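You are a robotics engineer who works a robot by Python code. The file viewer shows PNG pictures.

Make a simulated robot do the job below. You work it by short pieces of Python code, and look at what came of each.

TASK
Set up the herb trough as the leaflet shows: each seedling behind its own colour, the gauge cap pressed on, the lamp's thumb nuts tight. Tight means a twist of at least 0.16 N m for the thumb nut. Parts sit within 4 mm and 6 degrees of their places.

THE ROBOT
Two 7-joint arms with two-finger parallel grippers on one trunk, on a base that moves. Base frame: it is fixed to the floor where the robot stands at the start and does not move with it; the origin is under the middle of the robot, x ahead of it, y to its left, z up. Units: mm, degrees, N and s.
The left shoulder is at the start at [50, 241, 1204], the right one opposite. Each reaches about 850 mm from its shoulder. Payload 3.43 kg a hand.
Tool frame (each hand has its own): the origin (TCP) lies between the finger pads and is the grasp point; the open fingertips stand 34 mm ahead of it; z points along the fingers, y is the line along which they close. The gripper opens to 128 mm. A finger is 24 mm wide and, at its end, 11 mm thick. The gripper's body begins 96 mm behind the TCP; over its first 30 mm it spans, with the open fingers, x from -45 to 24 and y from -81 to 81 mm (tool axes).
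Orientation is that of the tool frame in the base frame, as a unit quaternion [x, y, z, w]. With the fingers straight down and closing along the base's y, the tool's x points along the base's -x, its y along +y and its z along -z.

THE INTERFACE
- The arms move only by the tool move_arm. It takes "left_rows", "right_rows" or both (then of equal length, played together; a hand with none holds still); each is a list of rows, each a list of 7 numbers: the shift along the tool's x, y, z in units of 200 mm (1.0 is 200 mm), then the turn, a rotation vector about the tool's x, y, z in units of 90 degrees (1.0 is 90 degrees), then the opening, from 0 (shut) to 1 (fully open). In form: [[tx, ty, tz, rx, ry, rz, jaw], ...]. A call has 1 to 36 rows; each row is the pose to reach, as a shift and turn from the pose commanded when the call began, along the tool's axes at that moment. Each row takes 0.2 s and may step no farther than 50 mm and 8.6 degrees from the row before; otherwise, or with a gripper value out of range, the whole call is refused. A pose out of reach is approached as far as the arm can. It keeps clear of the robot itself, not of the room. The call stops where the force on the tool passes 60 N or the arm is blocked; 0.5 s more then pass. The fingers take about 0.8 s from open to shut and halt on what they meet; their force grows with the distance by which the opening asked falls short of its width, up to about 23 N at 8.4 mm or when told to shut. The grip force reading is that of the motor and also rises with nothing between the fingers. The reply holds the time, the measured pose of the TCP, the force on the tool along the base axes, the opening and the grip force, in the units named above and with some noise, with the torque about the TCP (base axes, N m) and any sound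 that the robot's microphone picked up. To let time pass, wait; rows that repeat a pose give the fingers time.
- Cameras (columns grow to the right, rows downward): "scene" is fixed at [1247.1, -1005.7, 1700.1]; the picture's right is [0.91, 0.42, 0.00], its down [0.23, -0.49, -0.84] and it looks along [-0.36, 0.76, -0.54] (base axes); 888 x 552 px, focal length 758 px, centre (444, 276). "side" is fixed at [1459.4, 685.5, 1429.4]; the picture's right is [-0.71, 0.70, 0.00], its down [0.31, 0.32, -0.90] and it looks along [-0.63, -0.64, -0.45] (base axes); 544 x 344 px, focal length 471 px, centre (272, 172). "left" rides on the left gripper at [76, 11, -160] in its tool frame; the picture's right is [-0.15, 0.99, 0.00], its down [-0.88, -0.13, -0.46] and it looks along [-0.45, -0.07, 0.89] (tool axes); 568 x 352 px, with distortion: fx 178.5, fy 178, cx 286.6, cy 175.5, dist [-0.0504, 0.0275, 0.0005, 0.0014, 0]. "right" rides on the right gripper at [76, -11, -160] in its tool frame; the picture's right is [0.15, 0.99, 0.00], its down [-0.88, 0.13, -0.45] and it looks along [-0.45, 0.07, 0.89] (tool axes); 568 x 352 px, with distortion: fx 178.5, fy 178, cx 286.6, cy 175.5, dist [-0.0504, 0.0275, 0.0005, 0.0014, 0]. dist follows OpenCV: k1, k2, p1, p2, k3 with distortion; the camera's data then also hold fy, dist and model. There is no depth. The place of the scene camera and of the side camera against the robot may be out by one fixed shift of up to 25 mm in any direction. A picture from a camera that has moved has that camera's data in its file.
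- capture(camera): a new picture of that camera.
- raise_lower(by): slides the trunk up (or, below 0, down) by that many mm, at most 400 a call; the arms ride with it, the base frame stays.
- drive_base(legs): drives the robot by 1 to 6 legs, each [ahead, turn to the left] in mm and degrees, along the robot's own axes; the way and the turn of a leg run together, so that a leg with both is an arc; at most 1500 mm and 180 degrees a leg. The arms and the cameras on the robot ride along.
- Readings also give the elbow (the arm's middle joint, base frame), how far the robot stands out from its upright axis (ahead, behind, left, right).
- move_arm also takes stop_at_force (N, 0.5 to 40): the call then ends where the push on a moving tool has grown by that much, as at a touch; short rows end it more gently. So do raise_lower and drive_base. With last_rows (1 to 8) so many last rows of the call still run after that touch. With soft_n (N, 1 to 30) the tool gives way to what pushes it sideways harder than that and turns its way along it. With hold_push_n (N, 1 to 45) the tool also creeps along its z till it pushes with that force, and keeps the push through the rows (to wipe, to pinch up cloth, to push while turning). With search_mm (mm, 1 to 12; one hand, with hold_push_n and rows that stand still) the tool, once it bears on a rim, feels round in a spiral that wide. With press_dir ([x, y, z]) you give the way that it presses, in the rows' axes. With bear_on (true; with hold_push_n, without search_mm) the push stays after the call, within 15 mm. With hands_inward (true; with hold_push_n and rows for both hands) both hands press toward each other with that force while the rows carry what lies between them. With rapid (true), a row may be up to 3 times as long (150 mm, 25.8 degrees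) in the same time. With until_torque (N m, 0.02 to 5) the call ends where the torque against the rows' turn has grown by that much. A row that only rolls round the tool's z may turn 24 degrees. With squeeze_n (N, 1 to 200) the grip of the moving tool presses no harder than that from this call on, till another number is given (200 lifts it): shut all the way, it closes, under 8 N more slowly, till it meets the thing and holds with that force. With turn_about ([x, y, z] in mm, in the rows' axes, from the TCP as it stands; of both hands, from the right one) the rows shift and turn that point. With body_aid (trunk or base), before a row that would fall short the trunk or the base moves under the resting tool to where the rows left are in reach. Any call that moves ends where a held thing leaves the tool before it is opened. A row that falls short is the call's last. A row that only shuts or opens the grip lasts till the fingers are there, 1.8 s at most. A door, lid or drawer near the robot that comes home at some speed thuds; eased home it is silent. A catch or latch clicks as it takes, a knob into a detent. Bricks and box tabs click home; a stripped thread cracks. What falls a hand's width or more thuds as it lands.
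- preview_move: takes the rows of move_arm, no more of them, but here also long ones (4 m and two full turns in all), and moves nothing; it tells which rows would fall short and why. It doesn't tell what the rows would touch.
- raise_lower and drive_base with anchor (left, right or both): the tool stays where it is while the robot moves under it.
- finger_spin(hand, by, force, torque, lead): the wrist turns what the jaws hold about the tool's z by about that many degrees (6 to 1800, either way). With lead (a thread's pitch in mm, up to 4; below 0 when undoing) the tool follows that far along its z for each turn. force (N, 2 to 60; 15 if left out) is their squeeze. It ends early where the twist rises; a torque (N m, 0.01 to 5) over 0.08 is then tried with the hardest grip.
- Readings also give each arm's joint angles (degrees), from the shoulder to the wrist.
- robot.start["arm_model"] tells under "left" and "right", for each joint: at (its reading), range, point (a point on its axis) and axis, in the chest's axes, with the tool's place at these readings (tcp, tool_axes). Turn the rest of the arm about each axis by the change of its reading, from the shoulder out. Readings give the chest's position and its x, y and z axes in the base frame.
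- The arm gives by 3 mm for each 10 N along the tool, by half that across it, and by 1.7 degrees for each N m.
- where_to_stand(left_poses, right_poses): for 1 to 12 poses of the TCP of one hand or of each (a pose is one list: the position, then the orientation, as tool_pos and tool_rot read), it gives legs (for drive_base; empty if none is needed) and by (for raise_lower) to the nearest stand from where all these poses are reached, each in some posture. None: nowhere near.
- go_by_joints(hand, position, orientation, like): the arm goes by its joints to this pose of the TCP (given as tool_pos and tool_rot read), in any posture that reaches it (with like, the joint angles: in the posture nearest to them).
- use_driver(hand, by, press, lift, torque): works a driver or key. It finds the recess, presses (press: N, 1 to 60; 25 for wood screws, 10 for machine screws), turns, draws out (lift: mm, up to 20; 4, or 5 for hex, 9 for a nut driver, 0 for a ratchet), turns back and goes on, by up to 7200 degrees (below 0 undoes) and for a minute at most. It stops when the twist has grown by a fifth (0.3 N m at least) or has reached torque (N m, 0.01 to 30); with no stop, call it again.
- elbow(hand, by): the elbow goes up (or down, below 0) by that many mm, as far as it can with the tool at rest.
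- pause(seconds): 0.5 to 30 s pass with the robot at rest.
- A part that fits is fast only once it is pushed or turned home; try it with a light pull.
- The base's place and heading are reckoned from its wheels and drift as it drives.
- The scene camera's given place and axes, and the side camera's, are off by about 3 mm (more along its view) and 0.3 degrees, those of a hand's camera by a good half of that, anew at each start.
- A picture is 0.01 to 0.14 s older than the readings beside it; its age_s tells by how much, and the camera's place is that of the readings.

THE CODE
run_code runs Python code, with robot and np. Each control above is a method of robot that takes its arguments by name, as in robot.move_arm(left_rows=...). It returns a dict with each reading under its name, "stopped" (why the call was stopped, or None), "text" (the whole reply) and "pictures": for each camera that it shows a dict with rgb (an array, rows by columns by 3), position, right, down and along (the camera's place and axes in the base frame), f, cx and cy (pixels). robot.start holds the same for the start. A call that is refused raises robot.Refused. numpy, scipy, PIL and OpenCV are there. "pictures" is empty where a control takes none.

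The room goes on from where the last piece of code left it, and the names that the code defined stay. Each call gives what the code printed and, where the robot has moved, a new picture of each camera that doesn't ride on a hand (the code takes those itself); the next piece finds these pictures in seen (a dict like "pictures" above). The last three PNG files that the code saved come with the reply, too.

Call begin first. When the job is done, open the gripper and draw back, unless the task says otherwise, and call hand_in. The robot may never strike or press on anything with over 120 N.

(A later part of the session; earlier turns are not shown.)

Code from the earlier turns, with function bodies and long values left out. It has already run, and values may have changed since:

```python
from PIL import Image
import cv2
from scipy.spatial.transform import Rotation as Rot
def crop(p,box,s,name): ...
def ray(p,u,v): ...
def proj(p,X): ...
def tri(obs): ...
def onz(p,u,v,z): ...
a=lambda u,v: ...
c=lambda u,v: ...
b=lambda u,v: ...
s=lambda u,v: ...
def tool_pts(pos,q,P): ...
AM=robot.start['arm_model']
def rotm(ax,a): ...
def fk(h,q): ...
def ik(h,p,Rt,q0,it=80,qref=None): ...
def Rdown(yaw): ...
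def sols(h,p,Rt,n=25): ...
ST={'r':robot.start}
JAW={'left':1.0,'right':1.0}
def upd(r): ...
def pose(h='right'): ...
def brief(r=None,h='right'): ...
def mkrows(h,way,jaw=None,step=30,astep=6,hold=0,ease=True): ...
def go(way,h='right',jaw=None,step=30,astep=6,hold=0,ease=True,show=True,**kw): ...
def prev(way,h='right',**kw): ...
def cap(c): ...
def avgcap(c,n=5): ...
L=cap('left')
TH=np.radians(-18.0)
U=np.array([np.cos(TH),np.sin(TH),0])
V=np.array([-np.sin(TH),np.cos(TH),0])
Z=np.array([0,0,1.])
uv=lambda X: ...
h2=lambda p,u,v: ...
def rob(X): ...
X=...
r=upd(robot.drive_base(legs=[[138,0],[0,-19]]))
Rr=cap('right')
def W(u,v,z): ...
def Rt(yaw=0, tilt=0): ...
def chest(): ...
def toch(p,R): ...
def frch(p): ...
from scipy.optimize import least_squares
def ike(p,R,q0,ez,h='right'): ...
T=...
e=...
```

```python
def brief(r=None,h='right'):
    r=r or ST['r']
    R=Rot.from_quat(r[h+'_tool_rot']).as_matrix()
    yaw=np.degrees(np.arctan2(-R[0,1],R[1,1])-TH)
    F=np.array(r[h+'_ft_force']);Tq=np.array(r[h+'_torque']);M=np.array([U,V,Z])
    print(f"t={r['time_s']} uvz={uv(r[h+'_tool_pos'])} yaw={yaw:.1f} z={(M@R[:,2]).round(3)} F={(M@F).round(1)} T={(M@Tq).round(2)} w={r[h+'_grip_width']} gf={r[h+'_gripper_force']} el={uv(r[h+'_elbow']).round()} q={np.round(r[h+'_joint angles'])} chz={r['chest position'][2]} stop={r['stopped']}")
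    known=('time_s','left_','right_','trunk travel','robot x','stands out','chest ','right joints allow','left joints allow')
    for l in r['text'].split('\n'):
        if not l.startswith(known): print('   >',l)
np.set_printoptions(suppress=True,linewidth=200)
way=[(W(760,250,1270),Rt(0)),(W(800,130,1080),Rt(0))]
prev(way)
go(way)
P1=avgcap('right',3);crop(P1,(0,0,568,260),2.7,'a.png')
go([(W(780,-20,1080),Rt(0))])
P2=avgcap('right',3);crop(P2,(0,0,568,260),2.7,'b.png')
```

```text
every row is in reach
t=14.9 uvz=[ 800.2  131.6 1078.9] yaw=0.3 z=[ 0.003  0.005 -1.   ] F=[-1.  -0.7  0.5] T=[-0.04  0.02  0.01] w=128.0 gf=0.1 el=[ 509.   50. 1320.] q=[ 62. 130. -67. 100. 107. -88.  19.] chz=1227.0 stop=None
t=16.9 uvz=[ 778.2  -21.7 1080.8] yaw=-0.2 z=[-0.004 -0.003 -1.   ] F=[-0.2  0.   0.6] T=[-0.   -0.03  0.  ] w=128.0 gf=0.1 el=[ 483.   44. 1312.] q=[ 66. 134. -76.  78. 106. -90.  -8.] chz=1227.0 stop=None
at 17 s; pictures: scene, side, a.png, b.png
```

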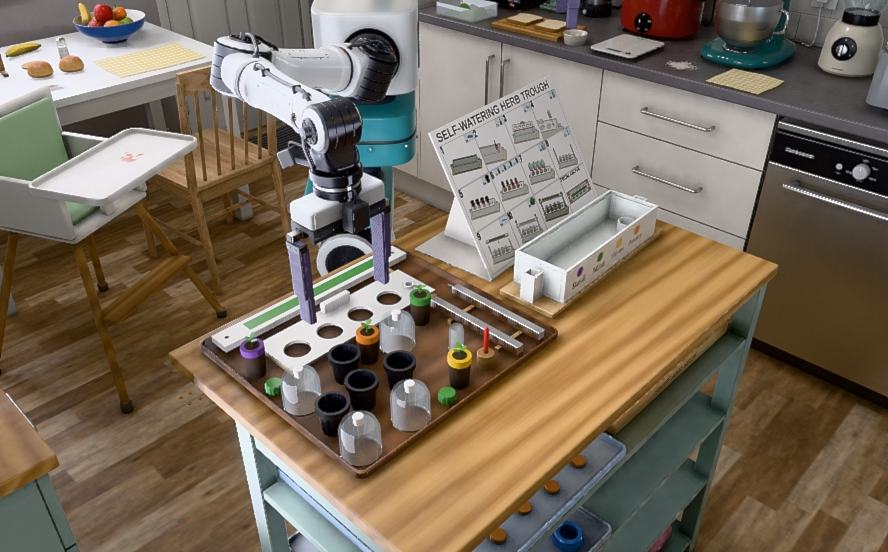

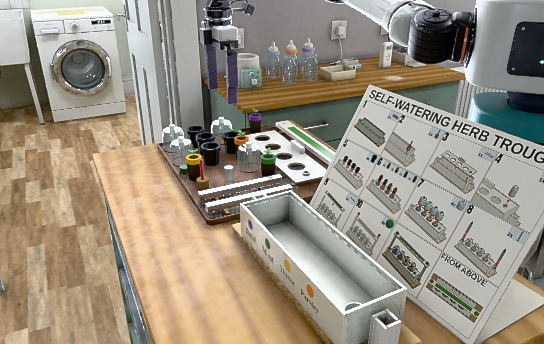

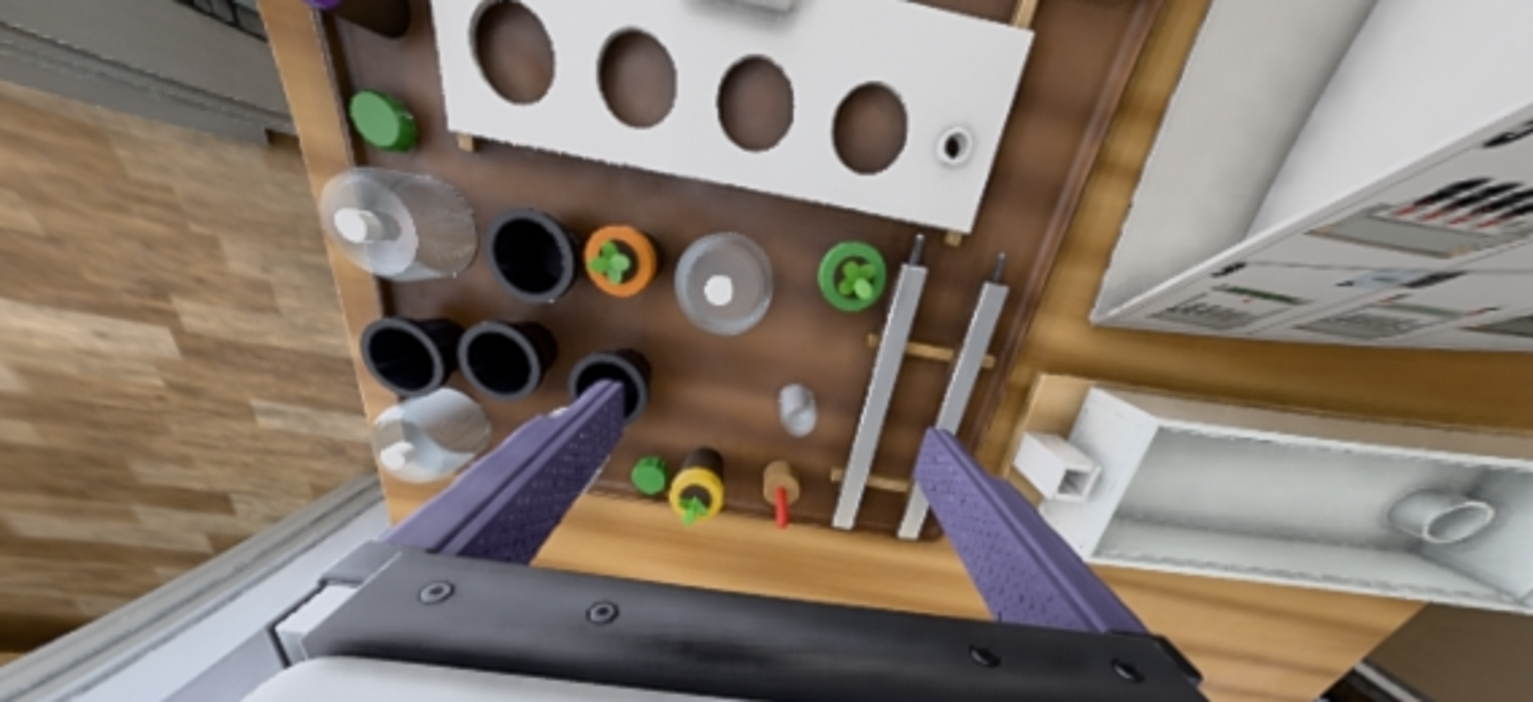

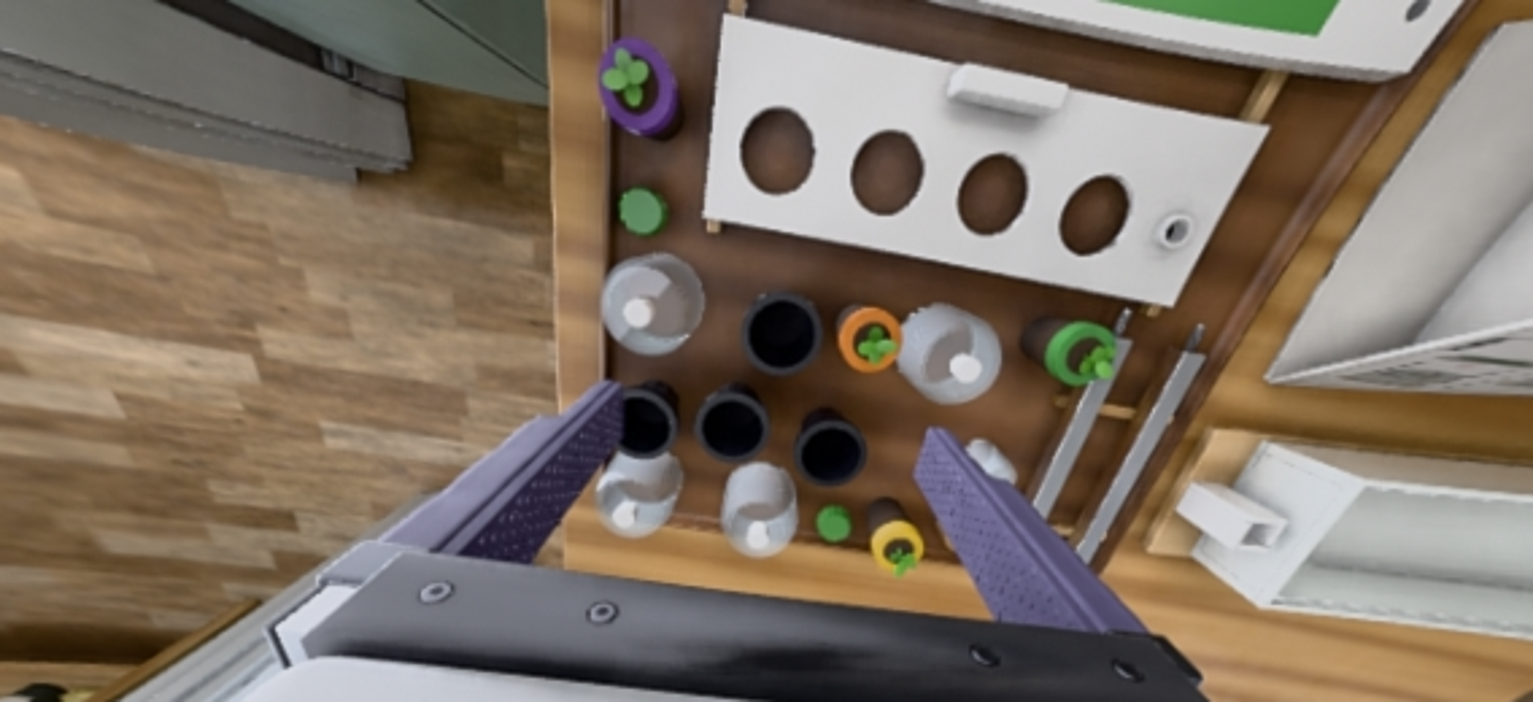

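```python
ps=[cap('right') for i in range(8)]
print(np.array([np.r_[q['tool'][0],q['position'],np.degrees(Rot.from_matrix(q['tool'][1]@Rt(0).T).as_rotvec())] for q in ps]).round(2))
for q in ps[:3]:
    tp,tR=q['tool'];print((tR.T@(q['position']-tp)).round(2),(tR.T@q['right']).round(4),(tR.T@q['along']).round(4))
SV=[P1,P2]
go([(W(690,100,1060),Rt(0))]);SV.append(avgcap('right',4));crop(SV[-1],(0,0,568,260),2.7,'a.png')
go([(W(740,60,1060),Rt(-90))]);SV.append(avgcap('right',4));crop(SV[-1],(0,0,568,260),2.7,'b.png')
go([(W(780,130,1060),Rt(70))]);SV.append(avgcap('right',4));crop(SV[-1],(0,0,568,260),2.7,'c.png')
```

```text
[[ 733.4  -261.1  1080.8   659.7  -248.4  1240.2    -0.08    0.24   -0.19]
 [ 733.4  -261.1  1080.8   659.7  -248.4  1240.2    -0.08    0.24   -0.19]
 [ 733.4  -261.1  1080.8   659.7  -248.4  1240.2    -0.08    0.24   -0.19]
 [ 733.4  -261.1  1080.8   659.7  -248.4  1240.2    -0.08    0.24   -0.19]
 [ 733.4  -261.1  1080.8   659.7  -248.4  1240.2    -0.08    0.24   -0.19]
 [ 733.4  -261.1  1080.8   659.7  -248.4  1240.2    -0.08    0.24   -0.19]
 [ 733.4  -261.1  1080.8   659.7  -248.4  1240.2    -0.08    0.24   -0.19]
 [ 733.4  -261.1  1080.8   659.7  -248.4  1240.2    -0.08    0.24   -0.19]]
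[  74.56  -11.36 -159.1 ] [ 0.147   0.9891 -0.0031] [-0.4506  0.0698  0.89  ]
[  74.56  -11.36 -159.1 ] [ 0.147   0.9891 -0.0031] [-0.4506  0.0698  0.89  ]
[  74.56  -11.36 -159.1 ] [ 0.147   0.9891 -0.0031] [-0.4506  0.0698  0.89  ]
t=19.0 uvz=[ 690.3  101.7 1058.7] yaw=-0.2 z=[-0.001 -0.004 -1.   ] F=[-0.5  0.2  0.4] T=[ 0.   -0.07  0.02] w=128.0 gf=0.0 el=[ 405.   32. 1242.] q=[ 86. 147. -76. 118.  98. -99.  18.] chz=1224.1 stop=None
t=22.8 uvz=[ 740.6   59.3 1063.2] yaw=-90.0 z=[-0.     0.003 -1.   ] F=[0.9 0.4 0.3] T=[-0.02  0.03 -0.01] w=128.0 gf=0.0 el=[ 444.   32. 1274.] q=[ 79. 140. -76. 102. 100. -95.  99.] chz=1222.2 stop=None
t=28.9 uvz=[ 780.8  130.5 1058.2] yaw=70.3 z=[ 0.001  0.004 -1.   ] F=[-0.6 -0.3 -0.1] T=[ 0.05 -0.   -0.02] w=128.0 gf=0.2 el=[ 499.   36. 1244.] q=[ 85. 129. -76. 106.  96. -99. -48.] chz=1223.9 stop=None
at 29 s; pictures: scene, side, a.png, b.png, c.png
```

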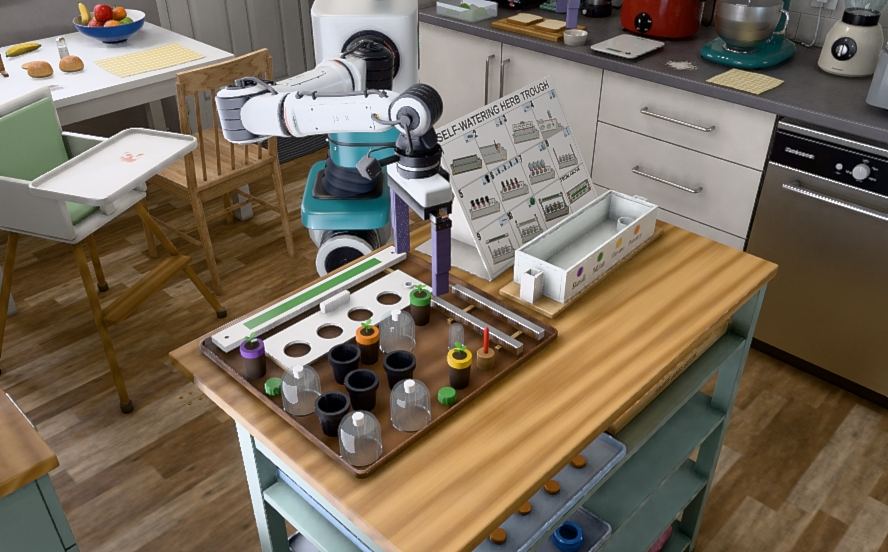

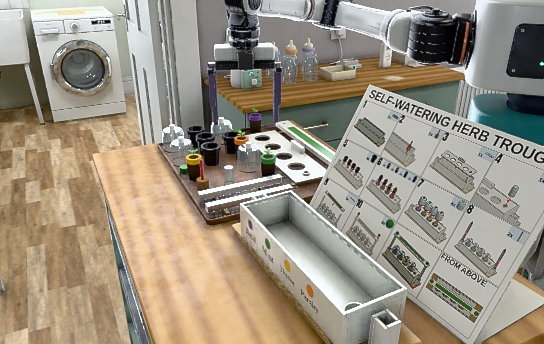

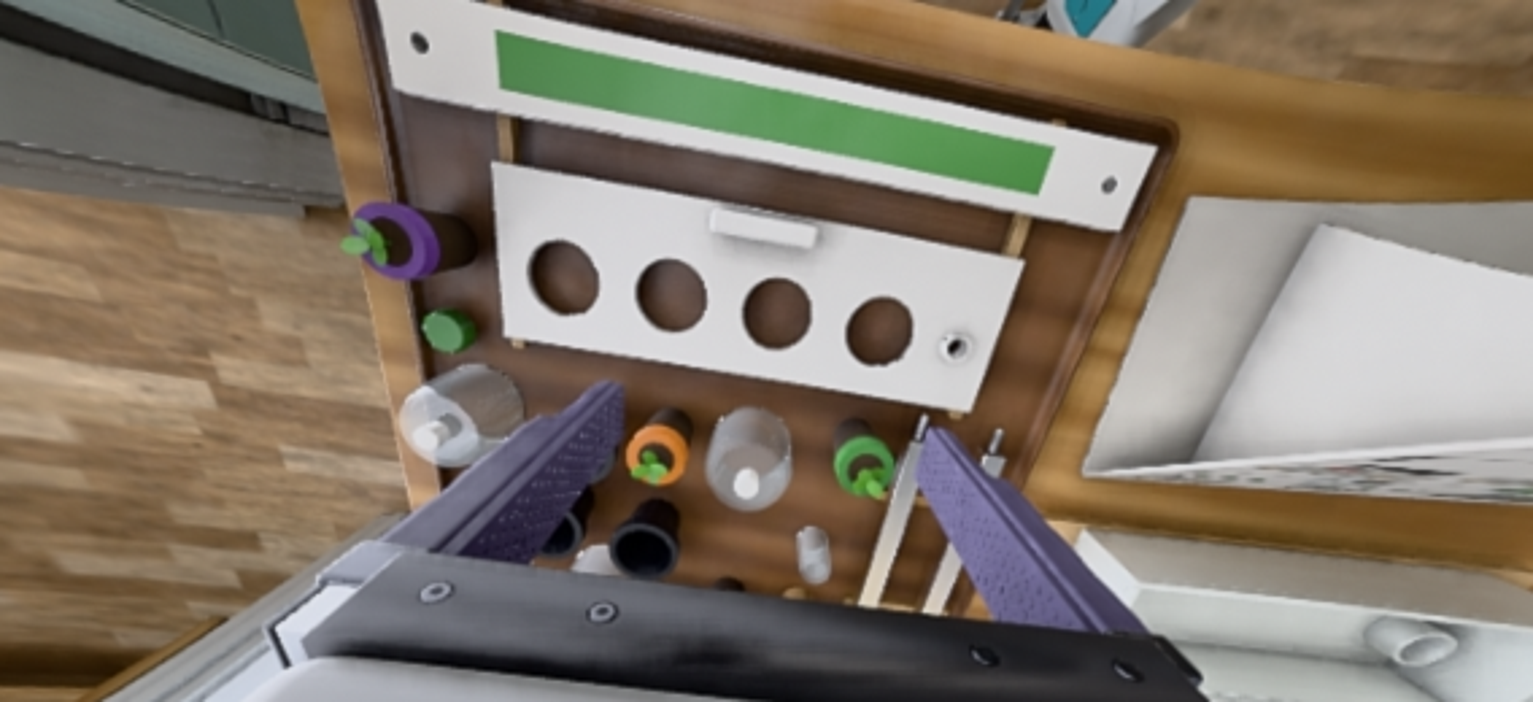

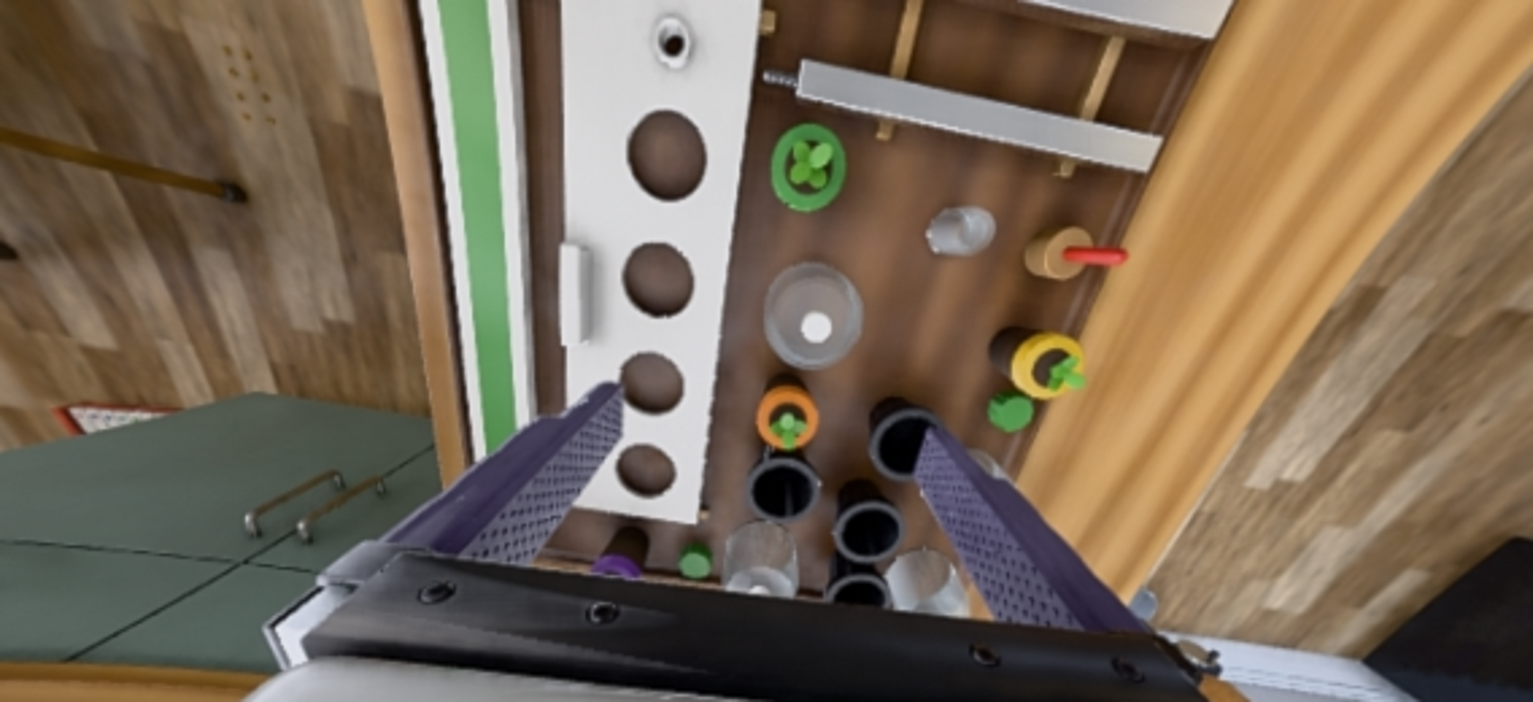

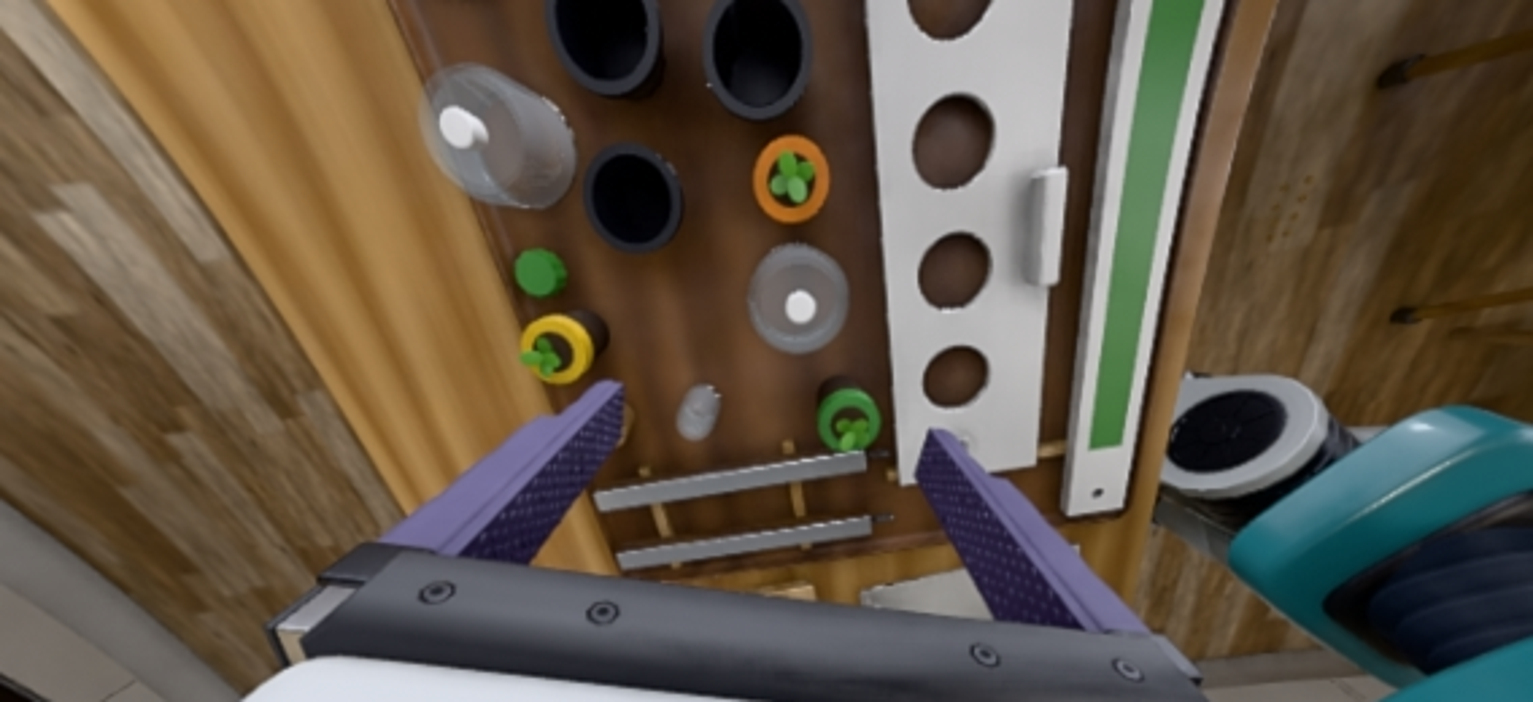

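```python
ps=[]
for i in range(8):
    upd(robot.pause(seconds=0.5));ps.append(cap('right'))
def camR(q): return np.array([q['right'],q['down'],q['along']]).T
A=np.array([np.r_[q['tool'][0],np.degrees(Rot.from_matrix(q['tool'][1]@Rt(70).T).as_rotvec()),q['position'],np.degrees(Rot.from_matrix(camR(q)@camR(ps[0]).T).as_rotvec())] for q in ps]);print(A.round(2));print(A.std(0).round(2))
for q in SV+ps:
    tp,tR=q['tool'];print((tR.T@(q['position']-tp)).round(2),(tR.T@q['right']).round(4),(tR.T@q['along']).round(4))
```

```text
[[ 782.8  -117.3  1058.3     0.15   -0.05    0.05  745.2  -183.4  1217.4    -0.      0.     -0.  ]
 [ 782.7  -117.4  1058.3     0.15   -0.05   -0.05  745.   -183.2  1217.1    -0.05   -0.05   -0.06]
 [ 782.7  -117.4  1058.3     0.15   -0.05   -0.05  744.9  -183.2  1217.1    -0.05   -0.05   -0.07]
 [ 782.7  -117.4  1058.3     0.15   -0.05   -0.05  745.   -183.2  1217.1    -0.05   -0.05   -0.07]
 [ 782.7  -117.4  1058.3     0.15   -0.05   -0.05  745.   -183.2  1217.1    -0.05   -0.05   -0.07]
 [ 782.7  -117.3  1058.3     0.15   -0.05   -0.05  745.   -183.2  1217.1    -0.05   -0.05   -0.06]
 [ 782.7  -117.4  1058.3     0.15   -0.05   -0.05  745.   -183.2  1217.1    -0.05   -0.05   -0.06]
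 [ 782.7  -117.4  1058.3     0.15   -0.05   -0.05  745.   -183.2  1217.1    -0.05   -0.05   -0.07]]
[0.03 0.04 0.   0.   0.   0.03 0.08 0.07 0.1  0.02 0.02 0.02]
[  74.01  -11.75 -159.9 ] [0.1458 0.9893 0.0009] [-0.452   0.0658  0.8896]
[  74.56  -11.36 -159.1 ] [ 0.147   0.9891 -0.0031] [-0.4506  0.0698  0.89  ]
[  74.82  -10.36 -160.26] [ 0.1444  0.9896 -0.0036] [-0.448   0.0686  0.8914]
[  76.42  -10.22 -159.78] [ 0.1479  0.989  -0.0002] [-0.4488  0.0672  0.8911]
[  74.56  -11.01 -159.44] [ 0.1457  0.9894 -0.0015] [-0.4495  0.0675  0.8907]
[  74.82  -10.85 -159.31] [0.1471 0.9891 0.0002] [-0.4511  0.067   0.89  ]
[  74.63  -10.72 -159.01] [0.1478 0.989  0.0014] [-0.451   0.0661  0.8901]
[  74.69  -10.64 -159.01] [0.1477 0.9891 0.0014] [-0.4511  0.0661  0.8901]
[  74.63  -10.72 -159.01] [0.1478 0.989  0.0014] [-0.451   0.0661  0.8901]
[  74.63  -10.72 -159.01] [0.1478 0.989  0.0014] [-0.451   0.0661  0.8901]
[  74.71  -10.78 -159.01] [0.1479 0.989  0.0014] [-0.451   0.0661  0.8901]
[  74.63  -10.72 -159.01] [0.1478 0.9891 0.0014] [-0.451   0.0661  0.8901]
[  74.63  -10.72 -159.01] [0.1478 0.989  0.0014] [-0.451   0.0661  0.8901]
at 33 s; pictures: scene, side
```

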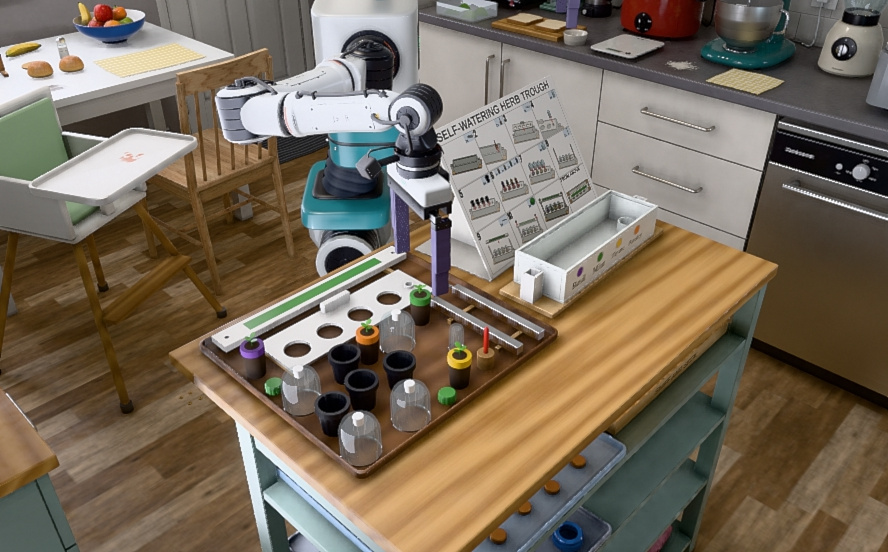

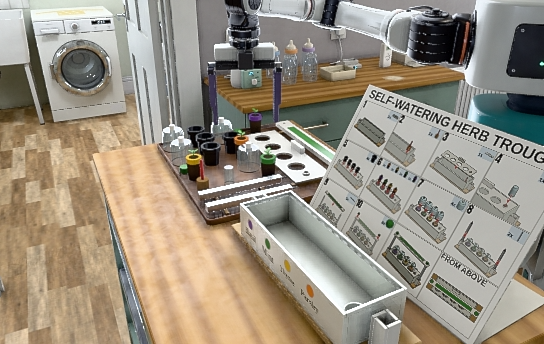

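```python
from scipy.ndimage import map_coordinates,gaussian_filter
from PIL import ImageDraw
M3=np.array([U,V,Z])   # base->table
def T2B(P): return np.asarray(P,float)@M3
def B2T(P): return np.asarray(P,float)@M3.T
HE=np.zeros(6)  # hand-eye correction in camera axes: t(mm), r(deg)
def corr(p,d):
    q=dict(p);R=camR(p);q['position']=p['position']+R@d[:3];R=R@Rot.from_rotvec(np.radians(d[3:])).as_matrix()
    q['right'],q['down'],q['along']=R.T;return q
def circ(c,r,n=36,a0=0,a1=360):
    a=np.radians(np.linspace(a0,a1,n,endpoint=(a1-a0<360)));P=np.stack([c[0]+r*np.cos(a),c[1]+r*np.sin(a),0*a+c[2]],1)
    return P,np.stack([-np.sin(a),np.cos(a),0*a],1)
def seg(a,b,n=20,m=0.06):
    a=np.array(a,float);b=np.array(b,float);t=np.linspace(m,1-m,n)[:,None]
    return a+(b-a)*t,np.tile((b-a)/np.linalg.norm(b-a),(n,1))
def cat(L_): return np.vstack([x[0] for x in L_]),np.vstack([x[1] for x in L_])
def place(PT,c,yaw):
    R=Rot.from_euler('z',yaw,degrees=True).as_matrix();return PT[0]@R.T+c,PT[1]@R.T
def gmask(p):
    if 'mask' in p: return p['mask']
    H,Wd=p['rgb'].shape[:2];m=np.ones((H,Wd),np.uint8);m[:3]=0;m[-3:]=0;m[:,:3]=0;m[:,-3:]=0
    if 'dist' in p:
        cv2.fillPoly(m,[np.array([[0,352],[95,228],[135,197],[440,231],[470,275],[568,352]])],0)
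        w=p.get('w',128)/2
        Rm=np.array([[0.1465,0.9892,0],[-0.8805,0.130,-0.4557],[-0.4503,0.067,0.8904]])
        cam=dict(position=np.array([75.,-11,-159.6]),right=Rm[0],down=Rm[1],along=Rm[2],f=p['f'],fy=p['fy'],cx=p['cx'],cy=p['cy'],dist=p['dist'])
        for sgn in(-1,1):
            P=[[x,sgn*y,z] for x in(-13,13) for (y,z) in((w-1,35),(w+12,35),(w+17,0),(w+18,-96),(w-1,-96))]
            cv2.fillConvexPoly(m,cv2.convexHull(proj(cam,P).round().astype(np.int32)),0)
        m=cv2.erode(m,np.ones((3,3),np.uint8))
    p['mask']=m;return m
def findedges(p,P,Tn,rng_=4,thr=5,img=None,sign=0):
    B=T2B(P);x=proj(p,B);t=proj(p,B+T2B(Tn)*0.5)-x;t/=np.linalg.norm(t,axis=1)[:,None]+1e-9;n=np.stack([t[:,1],-t[:,0]],1)
    if img is None:
        if 'g' not in p: p['g']=gaussian_filter(p['rgb'].astype(float),(0.6,0.6,0))
        img=p['g']
    s=np.arange(-rng_-.5,rng_+.51,0.25)
    xs=x[:,None,:]+s[None,:,None]*n[:,None,:]
    prof=np.stack([map_coordinates(img[...,c],[xs[...,1],xs[...,0]],order=3,mode='nearest') for c in range(img.shape[2])],-1)
    d=prof[:,4:]-prof[:,:-4];sc=s[2:-2]
    g=np.linalg.norm(d,axis=2) if sign==0 else np.maximum(0,sign*d.sum(2))
    gw=g*np.exp(-0.5*(sc/(rng_*1.2))**2)
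    i=gw.argmax(1);N=np.arange(len(i))
    for _ in range(3):
        i=np.clip(i,1,len(sc)-2);i=i+(g[N,i+1]>g[N,i]).astype(int)-(g[N,i-1]>g[N,i]).astype(int)
    ok=(i>0)&(i<len(sc)-1);i=np.clip(i,1,len(sc)-2)
    a_,b_,c_=g[N,i-1],g[N,i],g[N,i+1];off=sc[i]+0.25*np.clip(0.5*(a_-c_)/(a_-2*b_+c_-1e-9),-1,1)
    m=gmask(p);xi=np.clip(x.round().astype(int),0,[m.shape[1]-1,m.shape[0]-1])
    ok&=(b_>thr)&(m[xi[:,1],xi[:,0]]>0)&((B-p['position'])@p['along']>20)
    return x+off[:,None]*n,n,ok
def fit(views,model,x0,camf=None,rngs=(6,4,2.5,1.5),prior=None,thr=5,sign=0,fs=0.4):
    # model(x,i)->(P,T) in table frame ; camf(x,i)->camera
    x=np.array(x0,float);x00=x.copy()
    cf=camf or (lambda x,i:views[i])
    for v_ in views:
        gmask(v_)
        if 'g' not in v_: v_['g']=gaussian_filter(v_['rgb'].astype(float),(0.6,0.6,0))
    for rg in rngs:
        E=[findedges(cf(x,i),*model(x,i),rng_=rg,thr=thr,sign=sign) for i in range(len(views))]
        def res(x,pr=True):
            o=[(((proj(cf(x,i),T2B(model(x,i)[0]))-e[0])*e[1]).sum(1))[e[2]] for i,e in enumerate(E)]
            if not pr: return o
            if prior is not None: o.append((x-x00)/np.array(prior)*0.4)
            return np.concatenate(o)
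        x=least_squares(res,x,loss='soft_l1' if rg>2 else 'cauchy',f_scale=fs,max_nfev=30).x
    return x,[(len(o),round(float(np.median(np.abs(o))),2) if len(o) else None) for o in res(x,False)]
def overlay(p,P,s=4,pad=15,box=None,col=(255,0,0)):
    x=proj(p,T2B(P))
    if box is None:
        H,Wd=p['rgb'].shape[:2];box=(max(0,int(x[:,0].min()-pad)),max(0,int(x[:,1].min()-pad)),min(Wd,int(x[:,0].max()+pad)),min(H,int(x[:,1].max()+pad)))
    im=Image.fromarray(p['rgb']).crop(box);im=im.resize((int(im.width*s),int(im.height*s)),Image.BICUBIC);d=ImageDraw.Draw(im)
    for a_,b_ in x:
        a_=(a_-box[0]+.5)*s;b_=(b_-box[1]+.5)*s;d.ellipse([a_-1.2,b_-1.2,a_+1.2,b_+1.2],fill=col)
    return im
def tile(ims,name,wmax=1600):
    x=y=h=0;pos=[];Wm=0
    for im in ims:
        if x+im.width>wmax and x>0: x=0;y+=h+4;h=0
        pos.append((x,y));x+=im.width+4;h=max(h,im.height);Wm=max(Wm,x)
    o=Image.new('RGB',(Wm,y+h))
    for im,q in zip(ims,pos): o.paste(im,q)
    o.save(name)
k=lambda p,u,v:(p,(u+.5)/2.7-.5,(v+.5)/2.7-.5)
for n,o in {'h1':[k(SV[0],513,51),k(SV[1],778,150),k(SV[2],564,277),k(SV[3],646,469)],'h4':[k(SV[0],870,128),k(SV[1],1094,214),k(SV[2],880,331),k(SV[3],667,155),k(SV[4],955,376)],
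 'c1':[k(SV[0],1034,32),k(SV[1],1270,127),k(SV[2],1023,261),k(SV[4],1035,465)],'c2':[k(SV[0],973,233),k(SV[1],1173,305),k(SV[2],980,412),k(SV[4],901,486)],
 'c3':[k(SV[0],447,130),k(SV[1],703,216),k(SV[2],504,337),k(SV[3],696,523)],'c4':[k(SV[1],722,13),k(SV[2],492,162)],'g':[k(SV[0],955,145),k(SV[1],1176,231),k(SV[2],956,347),k(SV[3],674,42)]}.items():
    X,e=tri(o);print(n,uv(X),e)
```

```text
h1 [658.2 -37.1 896.8] [1.2, 0.3, 1.2, 0.5]
h4 [662.8 167.7 896.4] [1.1, 0.5, 0.7, 0.2, 0.3]
c1 [608.4 244.4 901.2] [1.3, 0.3, 0.5, 1.2]
c2 [706.8 248.1 895.9] [2.2, 1.2, 3.9, 1.6]
c3 [700.4 -78.3 899. ] [1.6, 0.1, 1.4, 1.2]
c4 [599.4 -76.7 893.3] [0.5, 0.5]
g [664.9 217.6 904.4] [0.7, 0.5, 0.8, 0.4]
at 33 s; pictures: none, as the robot has not moved
```

```python
# deck frame: origin at centre of outline, top face
def deck(c,yaw,g):
    hu,hv,pit,r,a_,b_=g
    L_=[circ([hu,hv+pit*i,0],r,30) for i in range(4)]
    L_+=[seg([a_,-b_,0],[a_,b_,0],40),seg([-a_,-b_,0],[-a_,-50,0],15),seg([-a_,50,0],[-a_,b_,0],15),seg([-a_,b_,0],[a_,b_,0]),seg([-a_,-b_,0],[a_,-b_,0])]
    return place(cat(L_),c,yaw)
x0=[654,85,897,-1.2,7,-122,68,20.5,50,162]
x,e=fit(SV,lambda x,i:deck(x[:3],x[3],x[4:10]),x0);print(x.round(2),e)
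x2,e=fit(SV,lambda x,i:deck(x[:3],x[3],x[4:10]),np.r_[x,np.zeros(6)],camf=lambda x,i:corr(SV[i],x[10:16]),prior=[1e3]*10+[2,2,2,.4,.4,.4]);print(x2.round(2),e)
x3,e=fit(SV,lambda x,i:deck(x[:3],x[3],x[4:10]),np.r_[x2,np.zeros(30)],camf=lambda x,i:corr(SV[i],x[10:16]+x[16+6*i:22+6*i]),prior=[1e3]*10+[2,2,2,.4,.4,.4]+[.5,.5,.5,.1,.1,.1]*5,rngs=(2.5,1.5));print(x3[:16].round(2),e);print(x3[16:].reshape(5,6).round(2))
tile([overlay(corr(SV[i],x2[10:16]),deck(x2[:3],x2[3],x2[4:10])[0],3.3) for i in range(5)],'a.png')
```

```text
[ 653.64   83.85  899.4    -1.29    8.33 -120.28   67.9    22.27   50.36  161.02] [(184, 0.61), (230, 0.26), (229, 0.36), (186, 0.33), (160, 0.4)]
[ 652.39   83.93  897.     -1.56    7.98 -121.05   68.44   22.46   50.75  161.73    1.88    2.25    0.33    0.63   -0.38    0.06] [(187, 0.36), (230, 0.18), (230, 0.18), (186, 0.15), (160, 0.16)]
[ 652.21   83.83  894.29   -1.56    8.12 -121.7    68.78   22.63   50.98  162.85    0.74   -1.03   -0.14    0.14   -0.25    0.12] [(190, 0.11), (230, 0.11), (230, 0.1), (186, 0.1), (160, 0.14)]
[[-0.05 -0.05  0.03 -0.02  0.16  0.11]
 [-0.03 -0.02 -0.11  0.04 -0.13  0.01]
 [-0.06  0.2  -0.41 -0.01  0.02 -0.07]
 [ 0.06 -0.15  2.09  0.02  0.05  0.01]
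 [ 0.02 -0.02  0.2  -0.03 -0.07 -0.02]]
at 33 s; pictures: a.png
```

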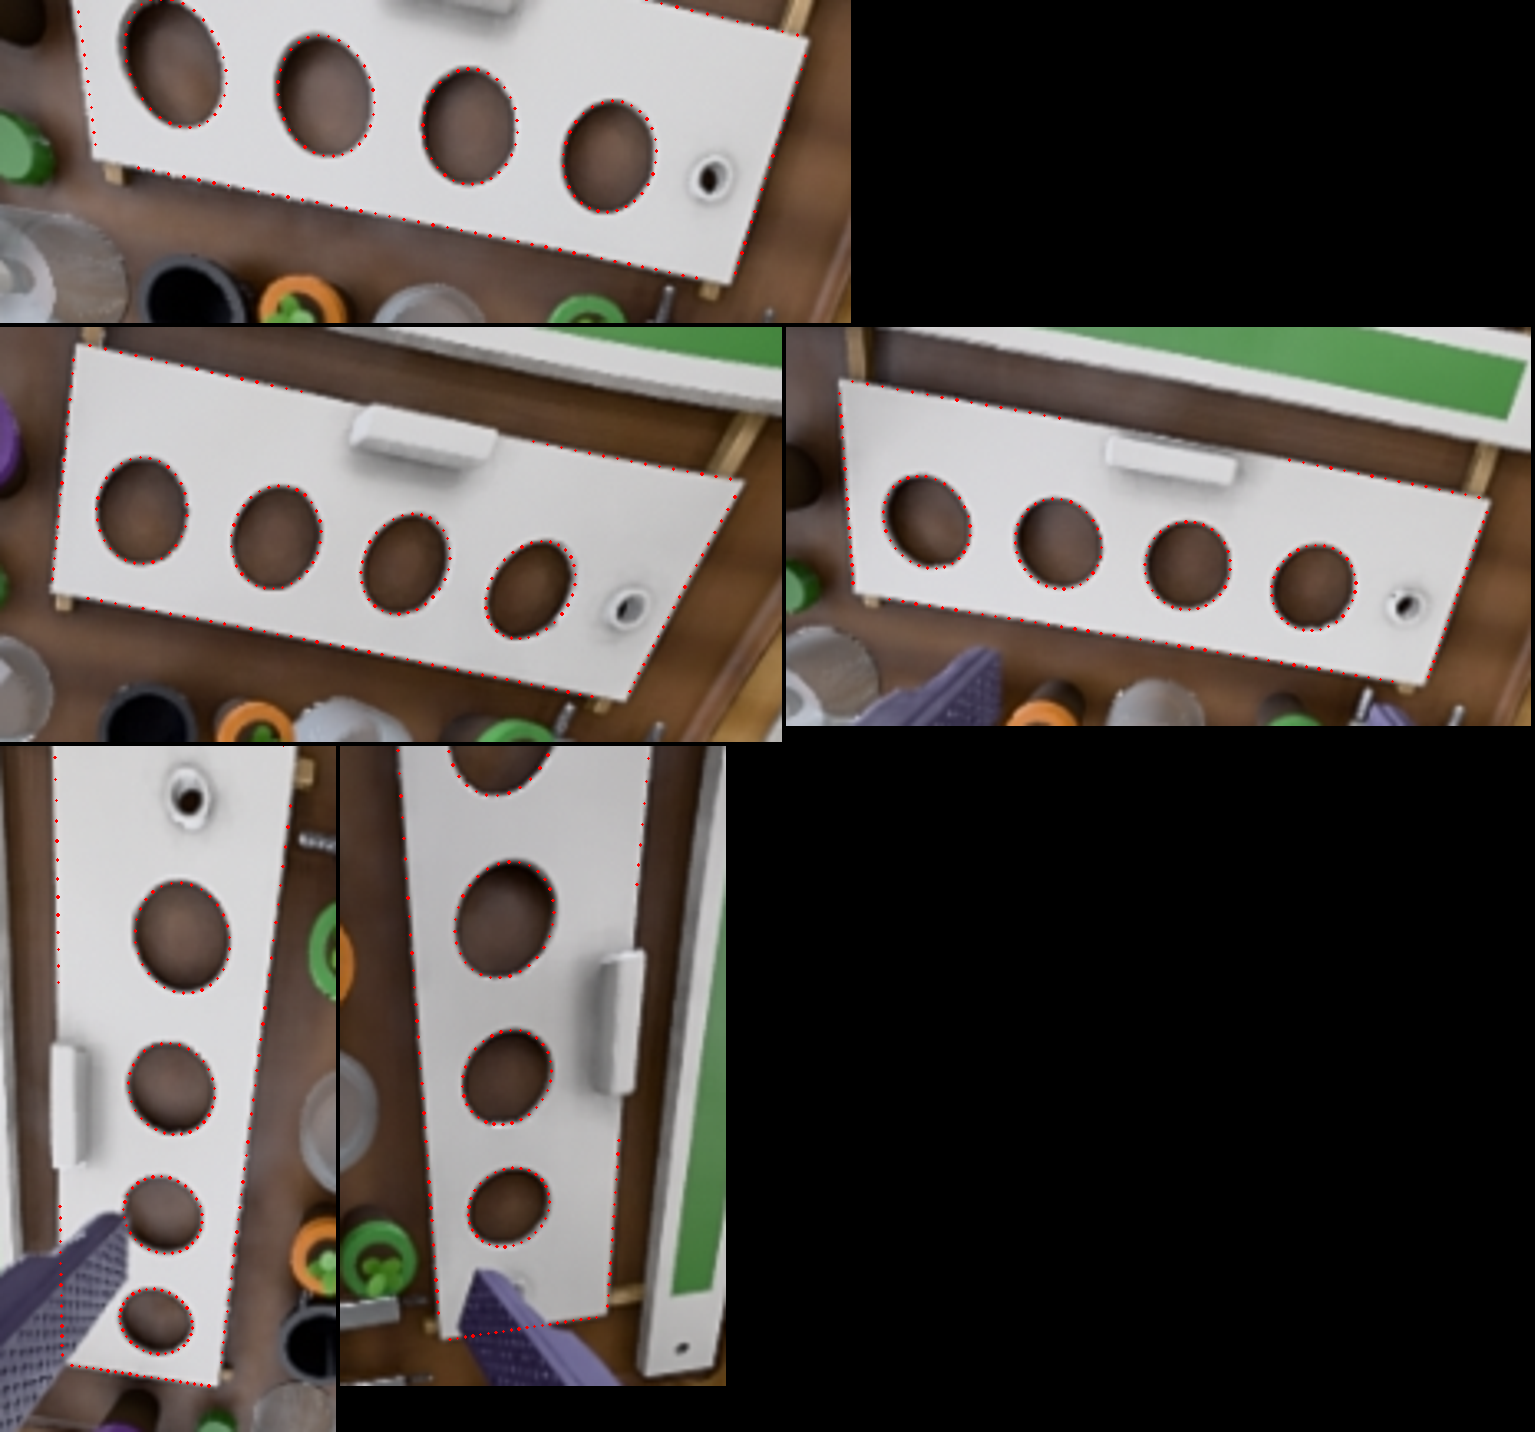

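```python
CMD={'right':pose('right'),'left':pose('left')}
def mkrows(h,way,jaw=None,step=30,astep=6,hold=0,ease=True):
    p0,R0=CMD[h];rows=[];pa,Ra=p0,R0
    j=JAW[h] if jaw is None else jaw
    for (pb,Rb) in way:
        pb=np.array(pb,float);Rb=Ra if Rb is None else Rb
        rv=Rot.from_matrix(Ra.T@Rb).as_rotvec()
        n=max(1,int(np.ceil(max(np.linalg.norm(pb-pa)/step,np.degrees(np.linalg.norm(rv))/astep))))
        ts=[(i+1)/n for i in range(n)]
        if ease and n>=3:
            ts=[0.35/n]+[(0.35+(n-0.7)*(i+1)/n)/n for i in range(n)]+[1.0]
        for t in ts:
            p=pa+(pb-pa)*t;R=Ra@Rot.from_rotvec(rv*t).as_matrix()
            rows.append(list(R0.T@(p-p0)/200)+list(Rot.from_matrix(R0.T@R).as_rotvec()/(np.pi/2))+[j])
        pa,Ra=pb,Rb
    rows+= [rows[-1]]*hold
    return [[float(x) for x in r] for r in rows],j,(pa,Ra)
def go(way,h='right',jaw=None,step=30,astep=6,hold=0,ease=True,show=True,**kw):
    rows,j,end=mkrows(h,way,jaw,step,astep,hold,ease)
    assert len(rows)<=36,len(rows)
    r=upd(robot.move_arm(**{h+'_rows':rows},**kw));JAW[h]=j
    p,R=pose(h)
    if r['stopped'] or np.linalg.norm(p-end[0])>8 or any(k_ in kw for k_ in('hold_push_n','soft_n')):
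        CMD[h]=(p,R)
        if not r['stopped']: print('CMD reset, off by',B2T(p-end[0]).round(1))
    else: CMD[h]=end
    if show or r['stopped']: brief(r,h)
    return r
def prev(way,h='right',**kw):
    rows,j,e=mkrows(h,way,**kw);r=robot.preview_move(**{h+'_rows':rows[:36]});print(r['text']);return r
def snap(n=3,h='right'):
    p=avgcap(h,n);p['cmd']=CMD[h];p['w']=ST['r'][h+'_grip_width'];return p
CV=[]
for (u,v,z,yw,tl) in [(700,100,1020,40,0),(700,110,1020,40,0),(700,110,1040,40,0),(700,60,1020,0,0),(700,60,1000,0,0),(710,60,1020,0,0),(690,60,1020,0,20),(660,40,1020,-50,0),(660,60,1020,-95,0),(660,60,1030,-95,20),(700,60,1020,0,0)]:
    go([(W(u,v,z),Rt(yw,tl))],hold=2,astep=7.5);CV.append(snap())
```

```text
t=34.6 uvz=[ 700.6   98.9 1018.8] yaw=40.3 z=[ 0.008  0.002 -1.   ] F=[ 0.2  0.7 -0.2] T=[-0.    0.01  0.01] w=128.0 gf=0.1 el=[ 406.   29. 1234.] q=[ 88. 146. -84. 117.  94. -93. -24.] chz=1223.9 stop=None
t=35.3 uvz=[ 698.6  111.5 1018.8] yaw=40.4 z=[ 0.006  0.001 -1.   ] F=[-0.3  0.1  0.3] T=[-0.    0.01 -0.01] w=128.0 gf=0.1 el=[ 410.   30. 1235.] q=[ 88. 146. -84. 119.  94. -93. -21.] chz=1223.9 stop=None
t=36.0 uvz=[ 700.6  111.4 1040.3] yaw=40.4 z=[ 0.008  0.002 -1.   ] F=[-0.2 -0.3  0.6] T=[0.02 0.02 0.  ] w=128.0 gf=0.0 el=[ 411.   31. 1239.] q=[ 87. 145. -80. 118.  96. -96. -21.] chz=1225.5 stop=None
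t=38.2 uvz=[ 700.8   59.7 1019.5] yaw=0.1 z=[ 0.  0. -1.] F=[ 0.7 -0.7  0.9] T=[-0.02 -0.01  0.  ] w=128.0 gf=0.0 el=[ 402.   32. 1216.] q=[ 92. 147. -84. 111.  91. -98.   9.] chz=1223.4 stop=None
t=39.0 uvz=[ 698.9   59.7 1000. ] yaw=0.1 z=[ 0.  0. -1.] F=[-0.3  0.2 -0.5] T=[ 0.   -0.01  0.01] w=128.0 gf=0.0 el=[ 409.   36. 1168.] q=[ 103.  147.  -87.  111.   84. -103.    9.] chz=1223.4 stop=None
t=39.9 uvz=[ 710.7   60.7 1017.7] yaw=0.1 z=[ 0.  0. -1.] F=[-0.1 -0.1 -0.9] T=[-0.01 -0.03  0.01] w=128.0 gf=0.1 el=[ 416.   32. 1194.] q=[  98.  144.  -84.  109.   88. -102.   10.] chz=1223.7 stop=None
CMD reset, off by [15.9 -0.4 -0.9]
t=40.9 uvz=[ 705.9   59.6 1019.1] yaw=0.0 z=[ 0.091  0.002 -0.996] F=[-0.4  0.3 -0.1] T=[-0.01 -0.   -0.02] w=128.0 gf=0.0 el=[ 422.   50. 1108.] q=[ 118.  147.  -82.  113.   76. -115.    6.] chz=1221.1 stop=None
   > right hand out of reach, approached as far as the arm can: row 2 (row 2: joint 2, 6 at its end (1 is at the shoulder); short by 4.0 mm and 2.0 degrees)
CMD reset, off by [41.8 17.9  1.9]
t=41.7 uvz=[ 701.8   57.9 1021.9] yaw=-5.9 z=[ 0.075 -0.008 -0.997] F=[-0.5 -0.1  0.5] T=[-0.02  0.04  0.01] w=128.0 gf=0.0 el=[ 420.   51. 1111.] q=[ 117.  146.  -81.  113.   76. -116.   12.] chz=1221.1 stop=None
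   > right hand out of reach, approached as far as the arm can: row 2 (row 2: joint 2, 6 at its end (1 is at the shoulder); short by 5.0 mm and 3.0 degrees)
CMD reset, off by [40.3 -1.9  3.6]
t=42.5 uvz=[ 700.3   58.1 1023.6] yaw=-15.5 z=[ 0.062 -0.007 -0.998] F=[ 0.3 -0.2 -0.2] T=[-0.02  0.03  0.04] w=128.0 gf=0.1 el=[ 421.   46. 1116.] q=[ 116.  146.  -81.  113.   76. -116.   22.] chz=1221.4 stop=None
   > right hand out of reach, approached as far as the arm can: row 3 (row 3: joint 2, 6 at its end (1 is at the shoulder); short by 5.0 mm and 7.0 degrees)
CMD reset, off by [39.5 -1.8 -6.9]
t=43.0 uvz=[ 699.5   58.2 1023.1] yaw=-18.0 z=[ 0.062 -0.022 -0.998] F=[0.5 0.2 0.1] T=[ 0.05  0.02 -0.01] w=128.0 gf=0.0 el=[ 415.   45. 1118.] q=[ 116.  147.  -82.  114.   76. -115.   25.] chz=1225.2 stop=None
   > right hand out of reach, approached as far as the arm can: row 2 (row 2: joint 2, 6 at its end (1 is at the shoulder); short by 5.0 mm and 7.0 degrees)
t=44.5 uvz=[ 700.6   59.9 1021.2] yaw=0.1 z=[ 0.002  0.    -1.   ] F=[ 0.3  0.4 -0.3] T=[-0.03 -0.01  0.  ] w=128.0 gf=0.0 el=[ 410.   34. 1193.] q=[  98.  146.  -83.  111.   88. -103.    9.] chz=1223.5 stop=None
at 45 s; pictures: scene, side
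```

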